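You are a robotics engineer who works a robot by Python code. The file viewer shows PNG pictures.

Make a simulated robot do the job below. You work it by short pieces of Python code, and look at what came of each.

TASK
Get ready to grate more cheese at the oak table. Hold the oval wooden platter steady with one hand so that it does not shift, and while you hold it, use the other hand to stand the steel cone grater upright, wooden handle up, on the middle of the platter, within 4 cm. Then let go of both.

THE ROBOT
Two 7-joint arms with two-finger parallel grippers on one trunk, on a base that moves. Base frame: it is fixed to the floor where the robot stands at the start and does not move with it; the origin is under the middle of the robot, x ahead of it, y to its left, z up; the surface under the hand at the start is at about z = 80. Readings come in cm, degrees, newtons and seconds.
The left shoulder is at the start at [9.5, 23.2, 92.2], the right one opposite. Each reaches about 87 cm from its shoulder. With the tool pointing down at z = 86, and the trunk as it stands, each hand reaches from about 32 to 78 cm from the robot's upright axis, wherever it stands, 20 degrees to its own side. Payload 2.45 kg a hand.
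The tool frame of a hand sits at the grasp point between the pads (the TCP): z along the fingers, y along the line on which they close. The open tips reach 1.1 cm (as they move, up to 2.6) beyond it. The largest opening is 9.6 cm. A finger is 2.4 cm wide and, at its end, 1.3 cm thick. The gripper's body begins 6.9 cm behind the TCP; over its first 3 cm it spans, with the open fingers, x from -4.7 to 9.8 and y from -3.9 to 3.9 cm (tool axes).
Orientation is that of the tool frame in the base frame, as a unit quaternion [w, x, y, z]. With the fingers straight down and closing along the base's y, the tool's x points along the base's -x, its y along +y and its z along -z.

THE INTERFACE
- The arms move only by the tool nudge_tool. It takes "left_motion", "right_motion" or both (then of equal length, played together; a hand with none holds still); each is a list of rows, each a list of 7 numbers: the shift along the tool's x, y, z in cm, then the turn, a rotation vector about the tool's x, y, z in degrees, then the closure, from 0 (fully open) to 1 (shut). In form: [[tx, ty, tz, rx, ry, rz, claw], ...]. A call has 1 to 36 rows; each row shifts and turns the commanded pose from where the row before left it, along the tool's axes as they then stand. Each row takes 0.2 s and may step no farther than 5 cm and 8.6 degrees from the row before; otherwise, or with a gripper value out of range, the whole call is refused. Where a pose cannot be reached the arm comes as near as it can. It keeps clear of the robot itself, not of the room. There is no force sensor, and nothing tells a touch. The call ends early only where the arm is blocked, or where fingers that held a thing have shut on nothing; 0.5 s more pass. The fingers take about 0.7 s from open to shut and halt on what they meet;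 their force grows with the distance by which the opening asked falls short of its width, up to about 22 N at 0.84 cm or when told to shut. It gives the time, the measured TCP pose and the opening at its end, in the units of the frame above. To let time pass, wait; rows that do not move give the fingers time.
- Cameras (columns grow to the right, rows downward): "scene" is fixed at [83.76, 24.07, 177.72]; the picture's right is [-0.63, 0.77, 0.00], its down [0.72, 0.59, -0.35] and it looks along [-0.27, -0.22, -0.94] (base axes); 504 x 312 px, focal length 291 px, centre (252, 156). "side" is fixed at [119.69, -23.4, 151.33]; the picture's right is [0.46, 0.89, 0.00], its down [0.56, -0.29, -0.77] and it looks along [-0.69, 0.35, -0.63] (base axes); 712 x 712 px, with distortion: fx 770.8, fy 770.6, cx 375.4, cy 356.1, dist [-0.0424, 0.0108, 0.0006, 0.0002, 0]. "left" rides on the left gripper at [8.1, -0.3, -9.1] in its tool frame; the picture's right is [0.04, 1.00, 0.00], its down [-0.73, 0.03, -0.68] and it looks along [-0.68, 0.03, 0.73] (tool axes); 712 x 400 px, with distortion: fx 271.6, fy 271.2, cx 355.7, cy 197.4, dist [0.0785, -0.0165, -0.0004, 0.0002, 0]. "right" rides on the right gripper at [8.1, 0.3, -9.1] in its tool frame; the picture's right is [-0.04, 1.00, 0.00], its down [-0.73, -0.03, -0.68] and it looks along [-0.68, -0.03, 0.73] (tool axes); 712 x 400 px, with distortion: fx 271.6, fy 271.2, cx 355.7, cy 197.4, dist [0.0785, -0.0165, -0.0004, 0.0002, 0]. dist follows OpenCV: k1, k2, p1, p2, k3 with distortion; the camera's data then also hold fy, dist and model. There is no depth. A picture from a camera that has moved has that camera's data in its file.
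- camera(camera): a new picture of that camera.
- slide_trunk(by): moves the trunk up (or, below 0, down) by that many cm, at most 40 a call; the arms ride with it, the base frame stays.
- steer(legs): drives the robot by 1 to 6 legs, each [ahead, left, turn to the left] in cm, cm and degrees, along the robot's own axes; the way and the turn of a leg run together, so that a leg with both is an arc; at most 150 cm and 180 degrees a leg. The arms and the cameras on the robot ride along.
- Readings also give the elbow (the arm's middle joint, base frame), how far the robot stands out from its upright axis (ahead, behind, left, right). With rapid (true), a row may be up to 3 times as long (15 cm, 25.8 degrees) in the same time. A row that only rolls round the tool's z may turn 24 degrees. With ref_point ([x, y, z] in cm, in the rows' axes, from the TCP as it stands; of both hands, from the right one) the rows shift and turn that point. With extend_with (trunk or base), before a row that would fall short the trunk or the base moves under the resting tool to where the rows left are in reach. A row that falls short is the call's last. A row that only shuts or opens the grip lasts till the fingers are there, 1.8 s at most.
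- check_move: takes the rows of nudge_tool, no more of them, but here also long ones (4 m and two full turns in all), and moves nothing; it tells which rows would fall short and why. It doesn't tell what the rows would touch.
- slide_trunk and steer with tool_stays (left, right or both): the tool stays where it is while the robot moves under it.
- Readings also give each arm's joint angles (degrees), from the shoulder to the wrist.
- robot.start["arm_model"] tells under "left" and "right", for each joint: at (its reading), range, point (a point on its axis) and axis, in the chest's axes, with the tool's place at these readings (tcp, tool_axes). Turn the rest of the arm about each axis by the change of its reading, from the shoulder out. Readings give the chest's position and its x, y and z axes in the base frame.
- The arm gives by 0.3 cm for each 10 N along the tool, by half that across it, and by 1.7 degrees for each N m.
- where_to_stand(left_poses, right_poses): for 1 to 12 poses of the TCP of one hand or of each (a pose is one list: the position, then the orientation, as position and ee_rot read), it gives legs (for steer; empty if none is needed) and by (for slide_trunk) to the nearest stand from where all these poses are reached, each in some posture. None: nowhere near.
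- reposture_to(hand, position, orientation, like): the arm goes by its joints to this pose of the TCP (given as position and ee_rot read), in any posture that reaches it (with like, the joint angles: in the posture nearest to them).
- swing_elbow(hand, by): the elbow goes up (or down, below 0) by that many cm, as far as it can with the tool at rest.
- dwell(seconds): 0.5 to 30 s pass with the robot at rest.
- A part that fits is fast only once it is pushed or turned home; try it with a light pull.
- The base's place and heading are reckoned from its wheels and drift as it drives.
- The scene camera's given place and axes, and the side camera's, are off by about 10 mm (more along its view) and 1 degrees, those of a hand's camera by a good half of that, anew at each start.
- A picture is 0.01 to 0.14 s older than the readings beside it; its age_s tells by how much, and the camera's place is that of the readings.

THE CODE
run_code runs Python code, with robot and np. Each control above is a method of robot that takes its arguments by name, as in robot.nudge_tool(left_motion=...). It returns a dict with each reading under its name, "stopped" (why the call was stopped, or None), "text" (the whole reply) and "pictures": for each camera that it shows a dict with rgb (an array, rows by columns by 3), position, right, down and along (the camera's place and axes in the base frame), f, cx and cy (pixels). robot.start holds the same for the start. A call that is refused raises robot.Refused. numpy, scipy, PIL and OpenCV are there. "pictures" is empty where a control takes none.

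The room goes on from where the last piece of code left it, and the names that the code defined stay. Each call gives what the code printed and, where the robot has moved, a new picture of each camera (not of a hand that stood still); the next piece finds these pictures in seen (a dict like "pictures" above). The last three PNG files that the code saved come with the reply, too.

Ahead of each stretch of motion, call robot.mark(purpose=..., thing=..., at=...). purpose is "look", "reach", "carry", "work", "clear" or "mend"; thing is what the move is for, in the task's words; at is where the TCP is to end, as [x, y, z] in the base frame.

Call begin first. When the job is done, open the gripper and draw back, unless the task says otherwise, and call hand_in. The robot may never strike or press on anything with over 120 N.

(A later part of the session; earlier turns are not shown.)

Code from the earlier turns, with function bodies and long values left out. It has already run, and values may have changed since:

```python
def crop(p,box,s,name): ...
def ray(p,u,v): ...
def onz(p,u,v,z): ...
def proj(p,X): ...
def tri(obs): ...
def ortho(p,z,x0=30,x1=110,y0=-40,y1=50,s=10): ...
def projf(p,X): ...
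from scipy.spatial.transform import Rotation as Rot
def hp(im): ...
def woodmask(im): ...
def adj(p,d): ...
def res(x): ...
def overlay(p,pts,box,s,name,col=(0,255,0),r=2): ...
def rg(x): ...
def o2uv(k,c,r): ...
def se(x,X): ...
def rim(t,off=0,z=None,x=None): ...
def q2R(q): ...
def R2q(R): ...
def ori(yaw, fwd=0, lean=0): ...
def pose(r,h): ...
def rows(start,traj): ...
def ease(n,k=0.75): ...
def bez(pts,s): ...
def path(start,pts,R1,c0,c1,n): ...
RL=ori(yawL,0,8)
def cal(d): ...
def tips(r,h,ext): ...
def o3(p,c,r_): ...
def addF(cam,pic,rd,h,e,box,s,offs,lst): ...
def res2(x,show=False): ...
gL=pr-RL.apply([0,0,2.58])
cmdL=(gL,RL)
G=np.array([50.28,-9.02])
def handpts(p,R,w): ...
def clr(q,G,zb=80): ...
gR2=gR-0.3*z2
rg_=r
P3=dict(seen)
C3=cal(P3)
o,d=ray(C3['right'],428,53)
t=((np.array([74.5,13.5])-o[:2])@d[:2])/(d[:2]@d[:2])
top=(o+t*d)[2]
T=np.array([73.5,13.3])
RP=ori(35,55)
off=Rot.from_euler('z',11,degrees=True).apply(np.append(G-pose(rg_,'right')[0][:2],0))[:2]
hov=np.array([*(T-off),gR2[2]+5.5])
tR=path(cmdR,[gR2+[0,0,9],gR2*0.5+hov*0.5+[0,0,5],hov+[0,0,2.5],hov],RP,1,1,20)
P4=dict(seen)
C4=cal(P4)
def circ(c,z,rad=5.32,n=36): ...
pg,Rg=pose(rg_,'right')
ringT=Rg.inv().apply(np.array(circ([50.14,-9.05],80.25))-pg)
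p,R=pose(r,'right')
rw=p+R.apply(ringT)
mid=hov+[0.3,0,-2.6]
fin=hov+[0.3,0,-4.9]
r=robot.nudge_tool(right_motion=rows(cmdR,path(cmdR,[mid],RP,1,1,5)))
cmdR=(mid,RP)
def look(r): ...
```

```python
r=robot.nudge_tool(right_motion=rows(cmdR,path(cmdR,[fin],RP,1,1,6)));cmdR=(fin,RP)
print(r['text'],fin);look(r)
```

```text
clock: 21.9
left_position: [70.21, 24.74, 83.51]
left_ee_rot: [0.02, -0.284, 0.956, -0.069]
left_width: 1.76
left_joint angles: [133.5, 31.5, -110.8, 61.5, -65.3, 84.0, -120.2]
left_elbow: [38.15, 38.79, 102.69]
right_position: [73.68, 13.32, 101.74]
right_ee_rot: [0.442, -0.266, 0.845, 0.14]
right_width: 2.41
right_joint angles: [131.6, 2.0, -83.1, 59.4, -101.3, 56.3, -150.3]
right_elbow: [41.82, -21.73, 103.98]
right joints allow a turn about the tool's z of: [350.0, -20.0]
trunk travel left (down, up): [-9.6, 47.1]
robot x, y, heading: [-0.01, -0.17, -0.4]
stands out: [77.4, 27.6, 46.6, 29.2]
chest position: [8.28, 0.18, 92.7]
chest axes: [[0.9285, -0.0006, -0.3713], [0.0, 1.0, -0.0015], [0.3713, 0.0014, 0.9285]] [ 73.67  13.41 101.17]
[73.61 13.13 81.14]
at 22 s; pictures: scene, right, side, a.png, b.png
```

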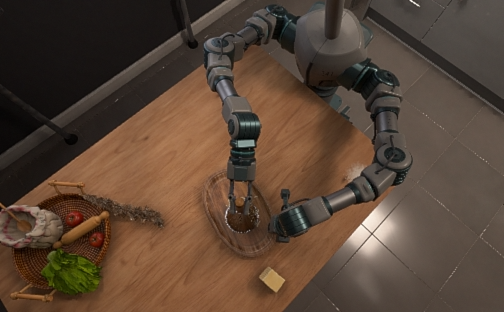

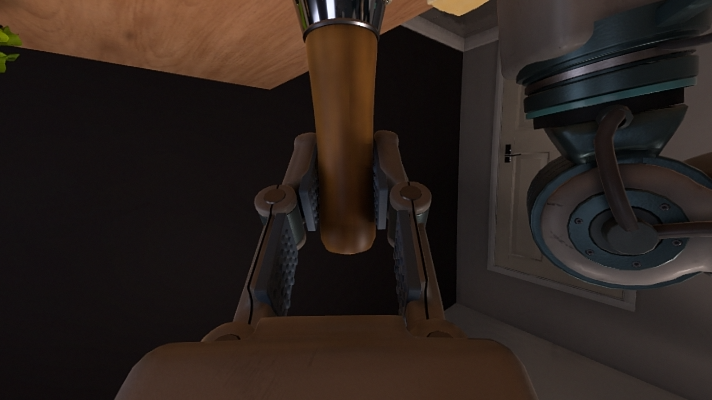

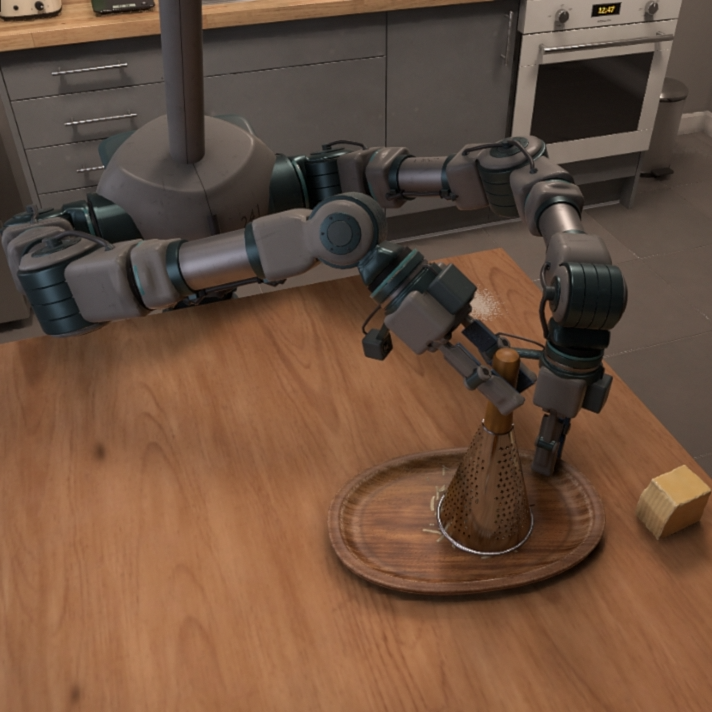

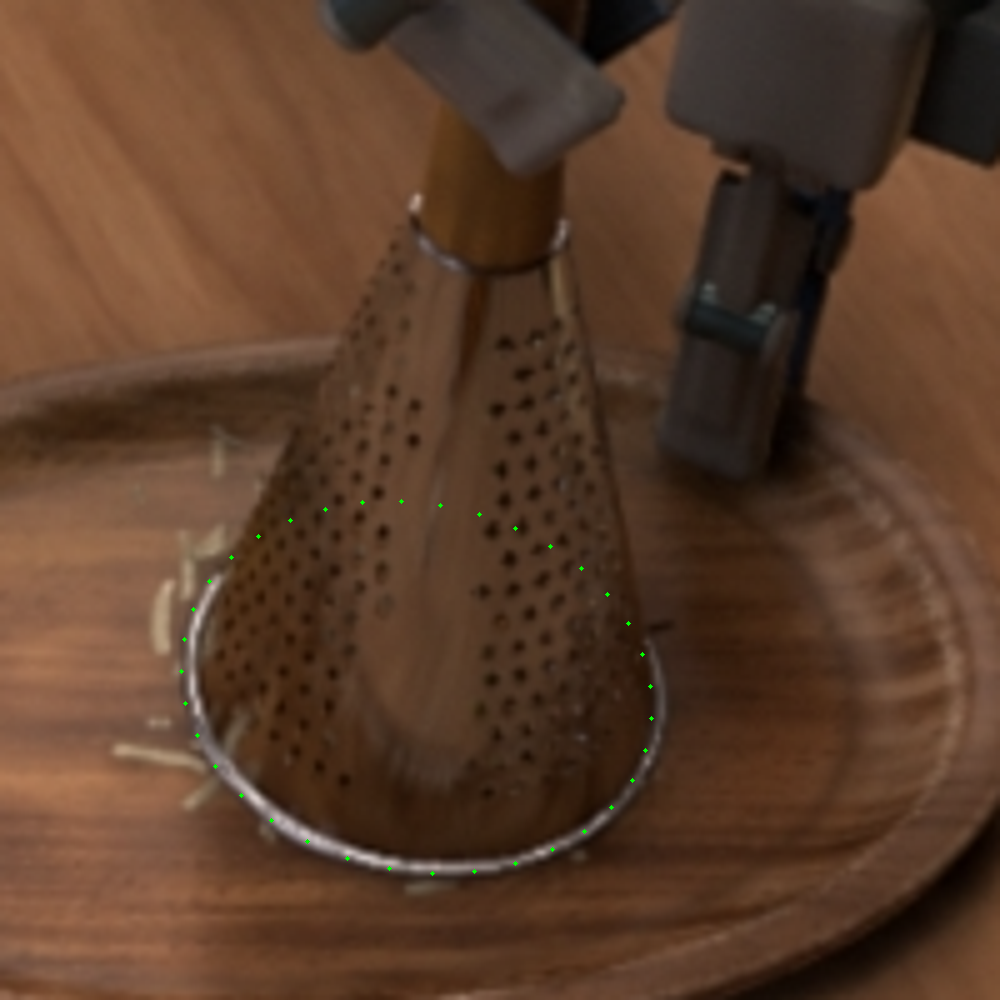

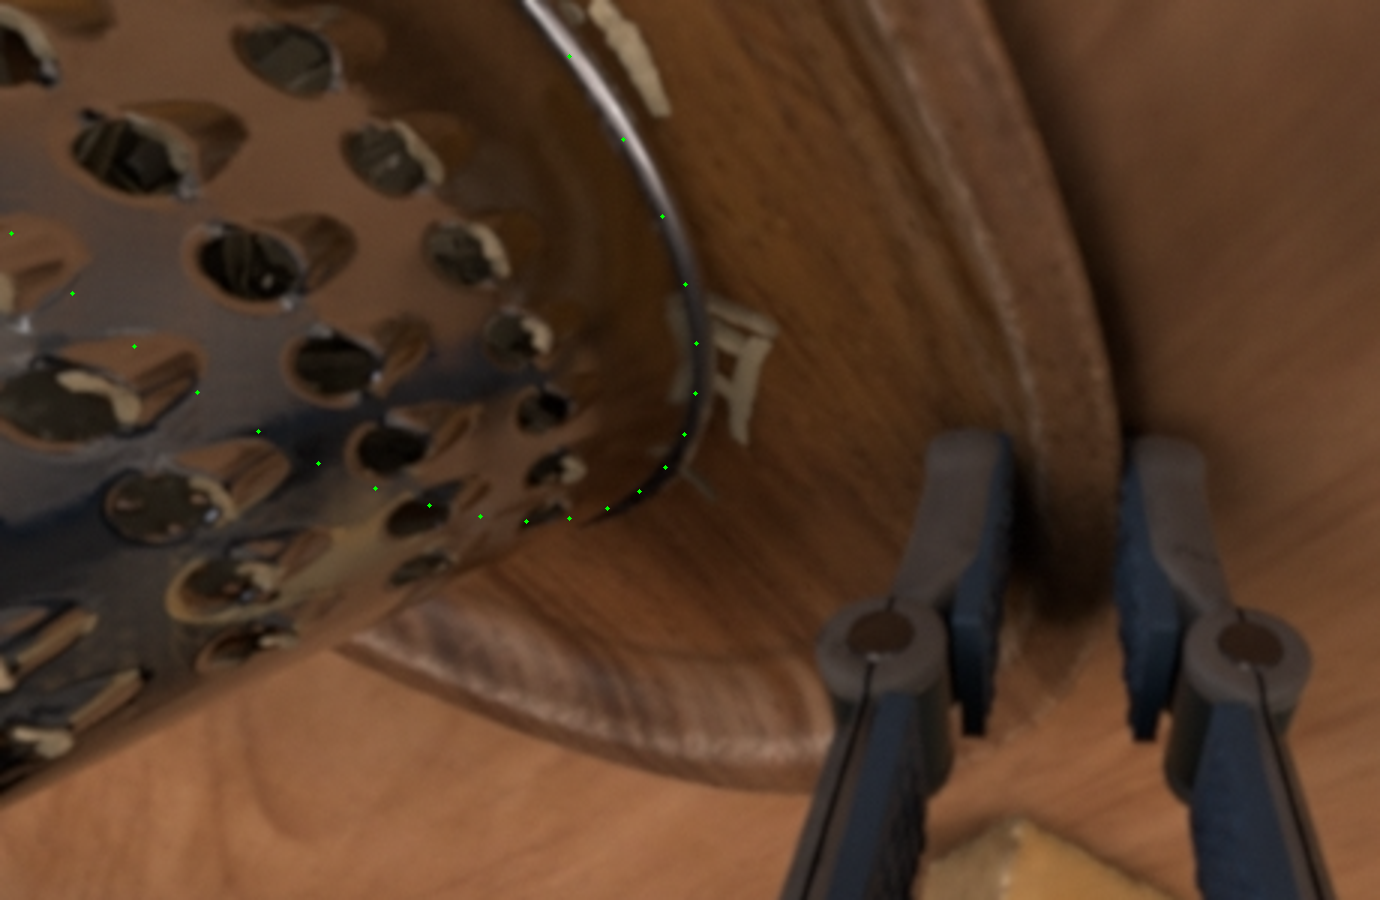

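```python
zP=RP.apply([0,0,1])
rel=fin+[0,0,0.3]
back=rel-15*zP+[0,-4,0]
tR=[(fin+[0,0,.2],RP,.8),(rel,RP,.7),(rel,RP,.58),(rel,RP,.45),(rel,RP,.35)]+path((rel,RP),[rel-9*zP,back],ori(30,55),.35,0,10)
robot.mark(purpose='clear',thing='steel cone grater',at=list(map(float,back)))
r=robot.nudge_tool(right_motion=rows(cmdR,tR));cmdR=(back,ori(30,55))
print(r['text'])
```

```text
clock: 27.5
left_position: [70.21, 24.74, 83.51]
left_ee_rot: [0.02, -0.284, 0.956, -0.069]
left_width: 1.71
left_joint angles: [133.5, 31.6, -110.8, 61.4, -65.3, 84.0, -120.3]
left_elbow: [38.3, 38.86, 102.46]
right_position: [63.56, 2.42, 110.24]
right_ee_rot: [0.447, -0.232, 0.855, 0.121]
right_width: 9.37
right_joint angles: [141.9, 21.9, -79.0, 87.4, -98.3, 70.1, -137.0]
right_elbow: [37.72, -33.27, 109.32]
right joints allow a turn about the tool's z of: [340.0, -30.0]
trunk travel left (down, up): [-9.6, 47.1]
robot x, y, heading: [-0.02, -0.17, -0.4]
stands out: [74.4, 27.6, 46.5, 40.4]
chest position: [8.23, 0.09, 92.66]
chest axes: [[0.9284, -0.0004, -0.3715], [0.0, 1.0, -0.0009], [0.3715, 0.0008, 0.9284]]
at 28 s; pictures: scene, right, side
```

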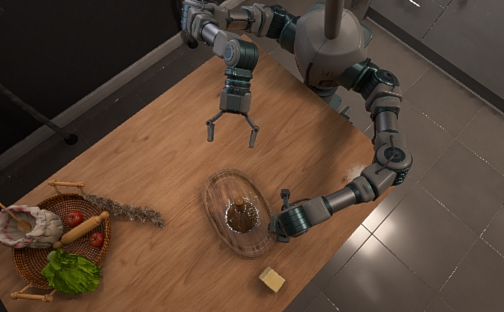

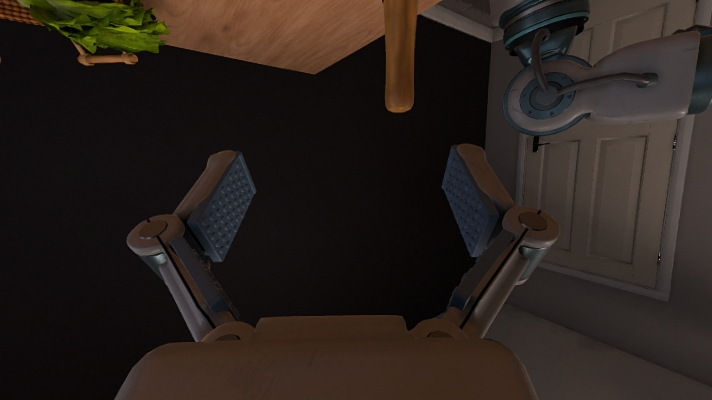

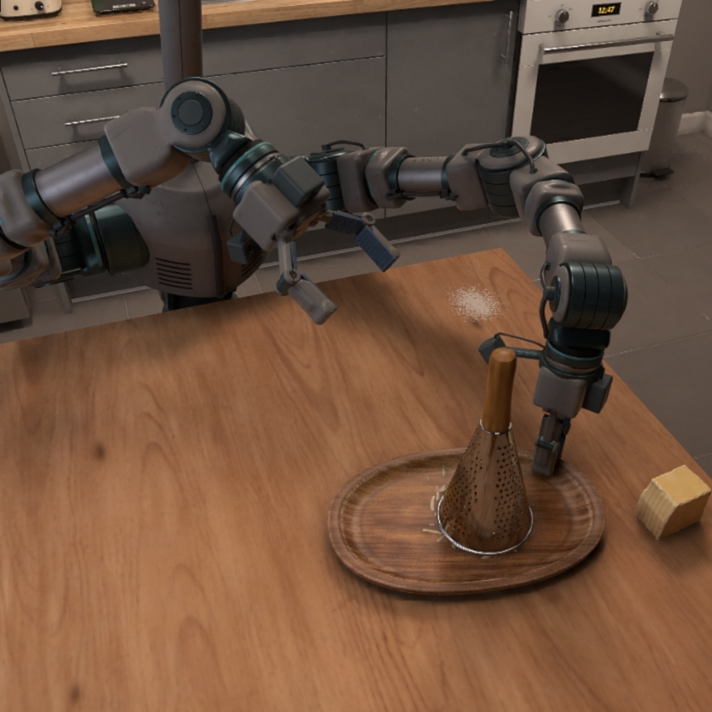

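```python
zL=RL.apply([0,0,1]);relL=gL-0.25*zL
backL=np.array([63,31,99.])
tL=[(gL-0.1*zL,RL,.8),(relL,RL,.72),(relL,RL,.64),(relL,RL,.58)]+path((relL,RL),[relL-10*zL,backL],RL,.58,0,11)
robot.mark(purpose='clear',thing='oval wooden platter',at=list(map(float,backL)))
r=robot.nudge_tool(left_motion=rows(cmdL,tL));cmdL=(backL,RL)
print(r['text'])
Q=cal({k:robot.camera(camera=k)['pictures'][k] for k in ('side','scene')})
pts=[rim(t)[0] for t in np.radians(np.arange(0,360,8))]+circ([73.6,13.3],81.15)+[[73.6,13.3,104.6]]
overlay(Q['side'],pts,(315,330,712,610),4,'a.png');overlay(Q['scene'],pts,(195,160,295,300),7,'b.png');
```

```text
clock: 32.2
left_position: [62.95, 31.11, 99.08]
left_ee_rot: [0.019, -0.285, 0.956, -0.07]
left_width: 9.37
left_joint angles: [149.6, 39.7, -108.5, 64.6, -62.2, 101.2, -121.7]
left_elbow: [31.94, 42.83, 108.77]
right_position: [63.61, 2.42, 110.19]
right_ee_rot: [0.447, -0.232, 0.856, 0.12]
right_width: 9.37
right_joint angles: [141.8, 22.0, -79.0, 87.4, -98.3, 70.0, -137.0]
right_elbow: [37.72, -33.27, 109.32]
left joints allow a turn about the tool's z of: [50.0, -300.0]
trunk travel left (down, up): [-9.6, 47.1]
robot x, y, heading: [-0.02, -0.17, -0.4]
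stands out: [68.1, 27.6, 50.4, 40.4]
chest position: [8.25, 0.14, 92.68]
chest axes: [[0.9285, -0.0005, -0.3713], [0.0, 1.0, -0.0014], [0.3713, 0.0013, 0.9285]]
at 33 s; pictures: scene, left, side, a.png, b.png
```

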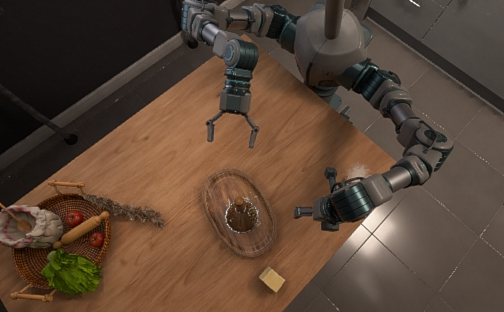

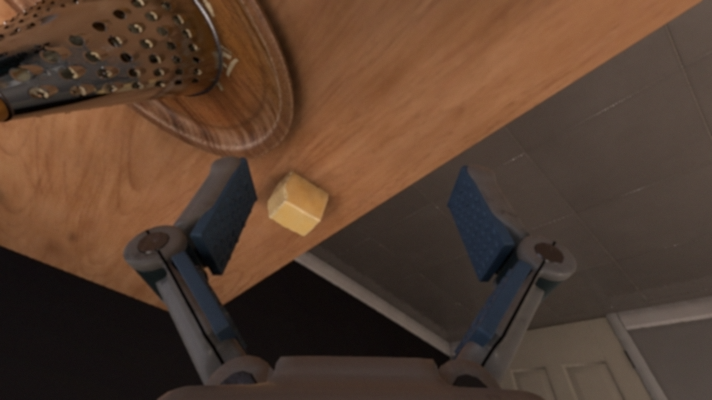

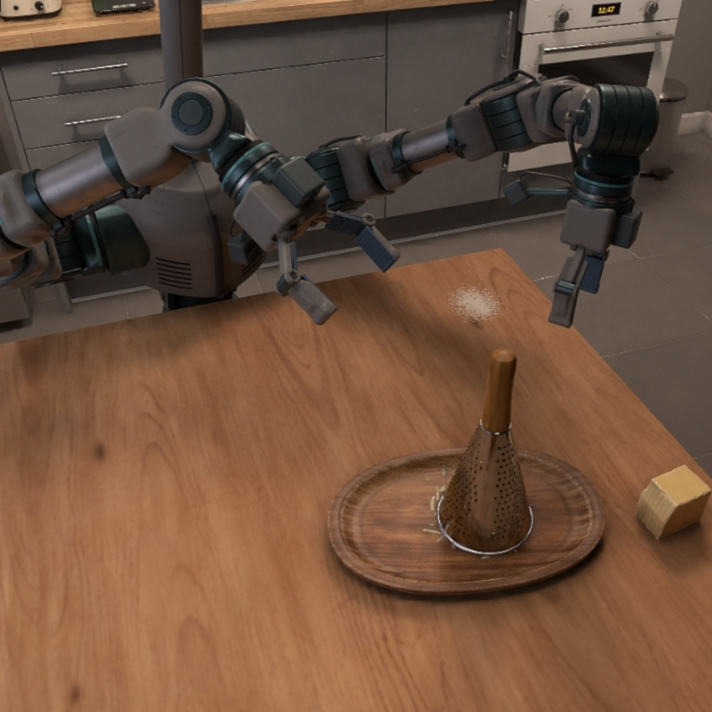

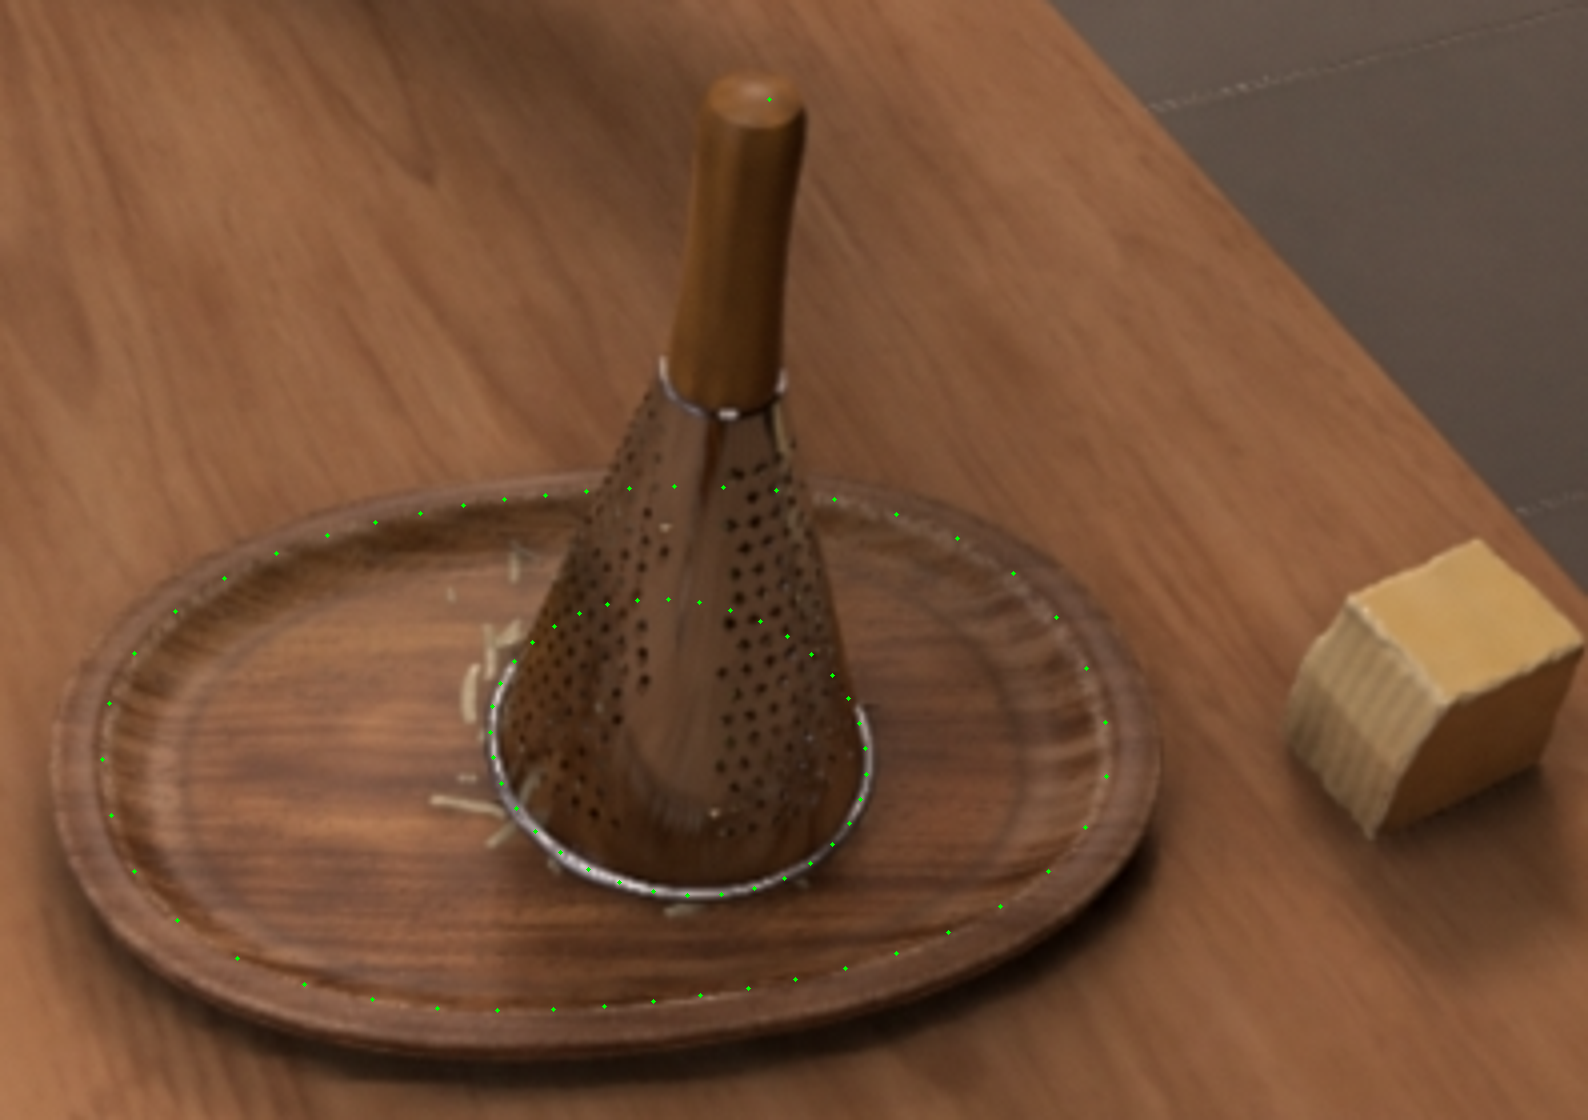

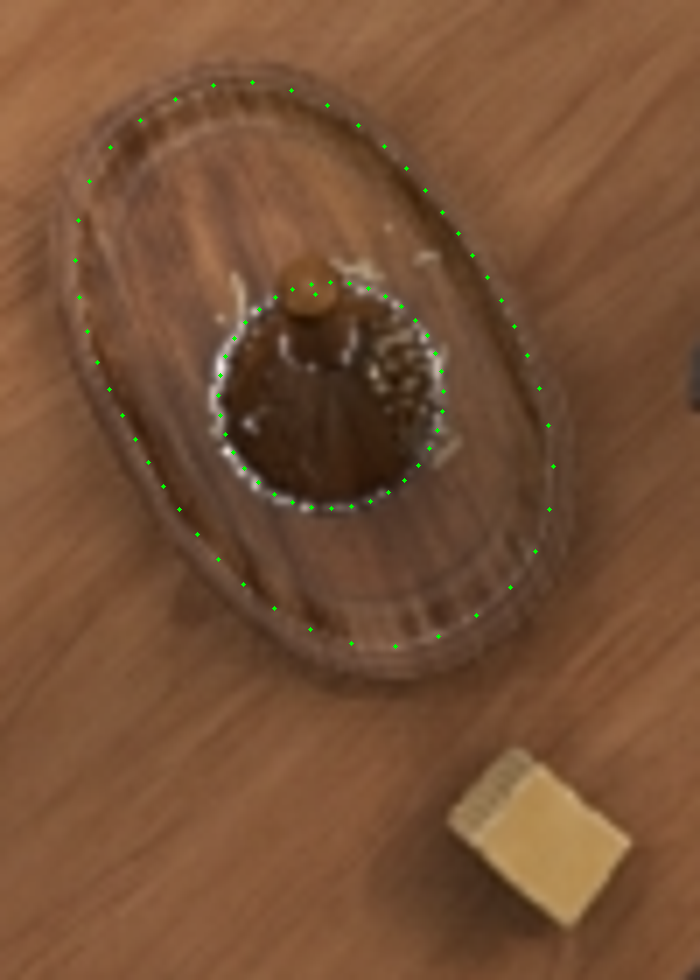

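Request:
hand_in()

```text
Handed in.
```

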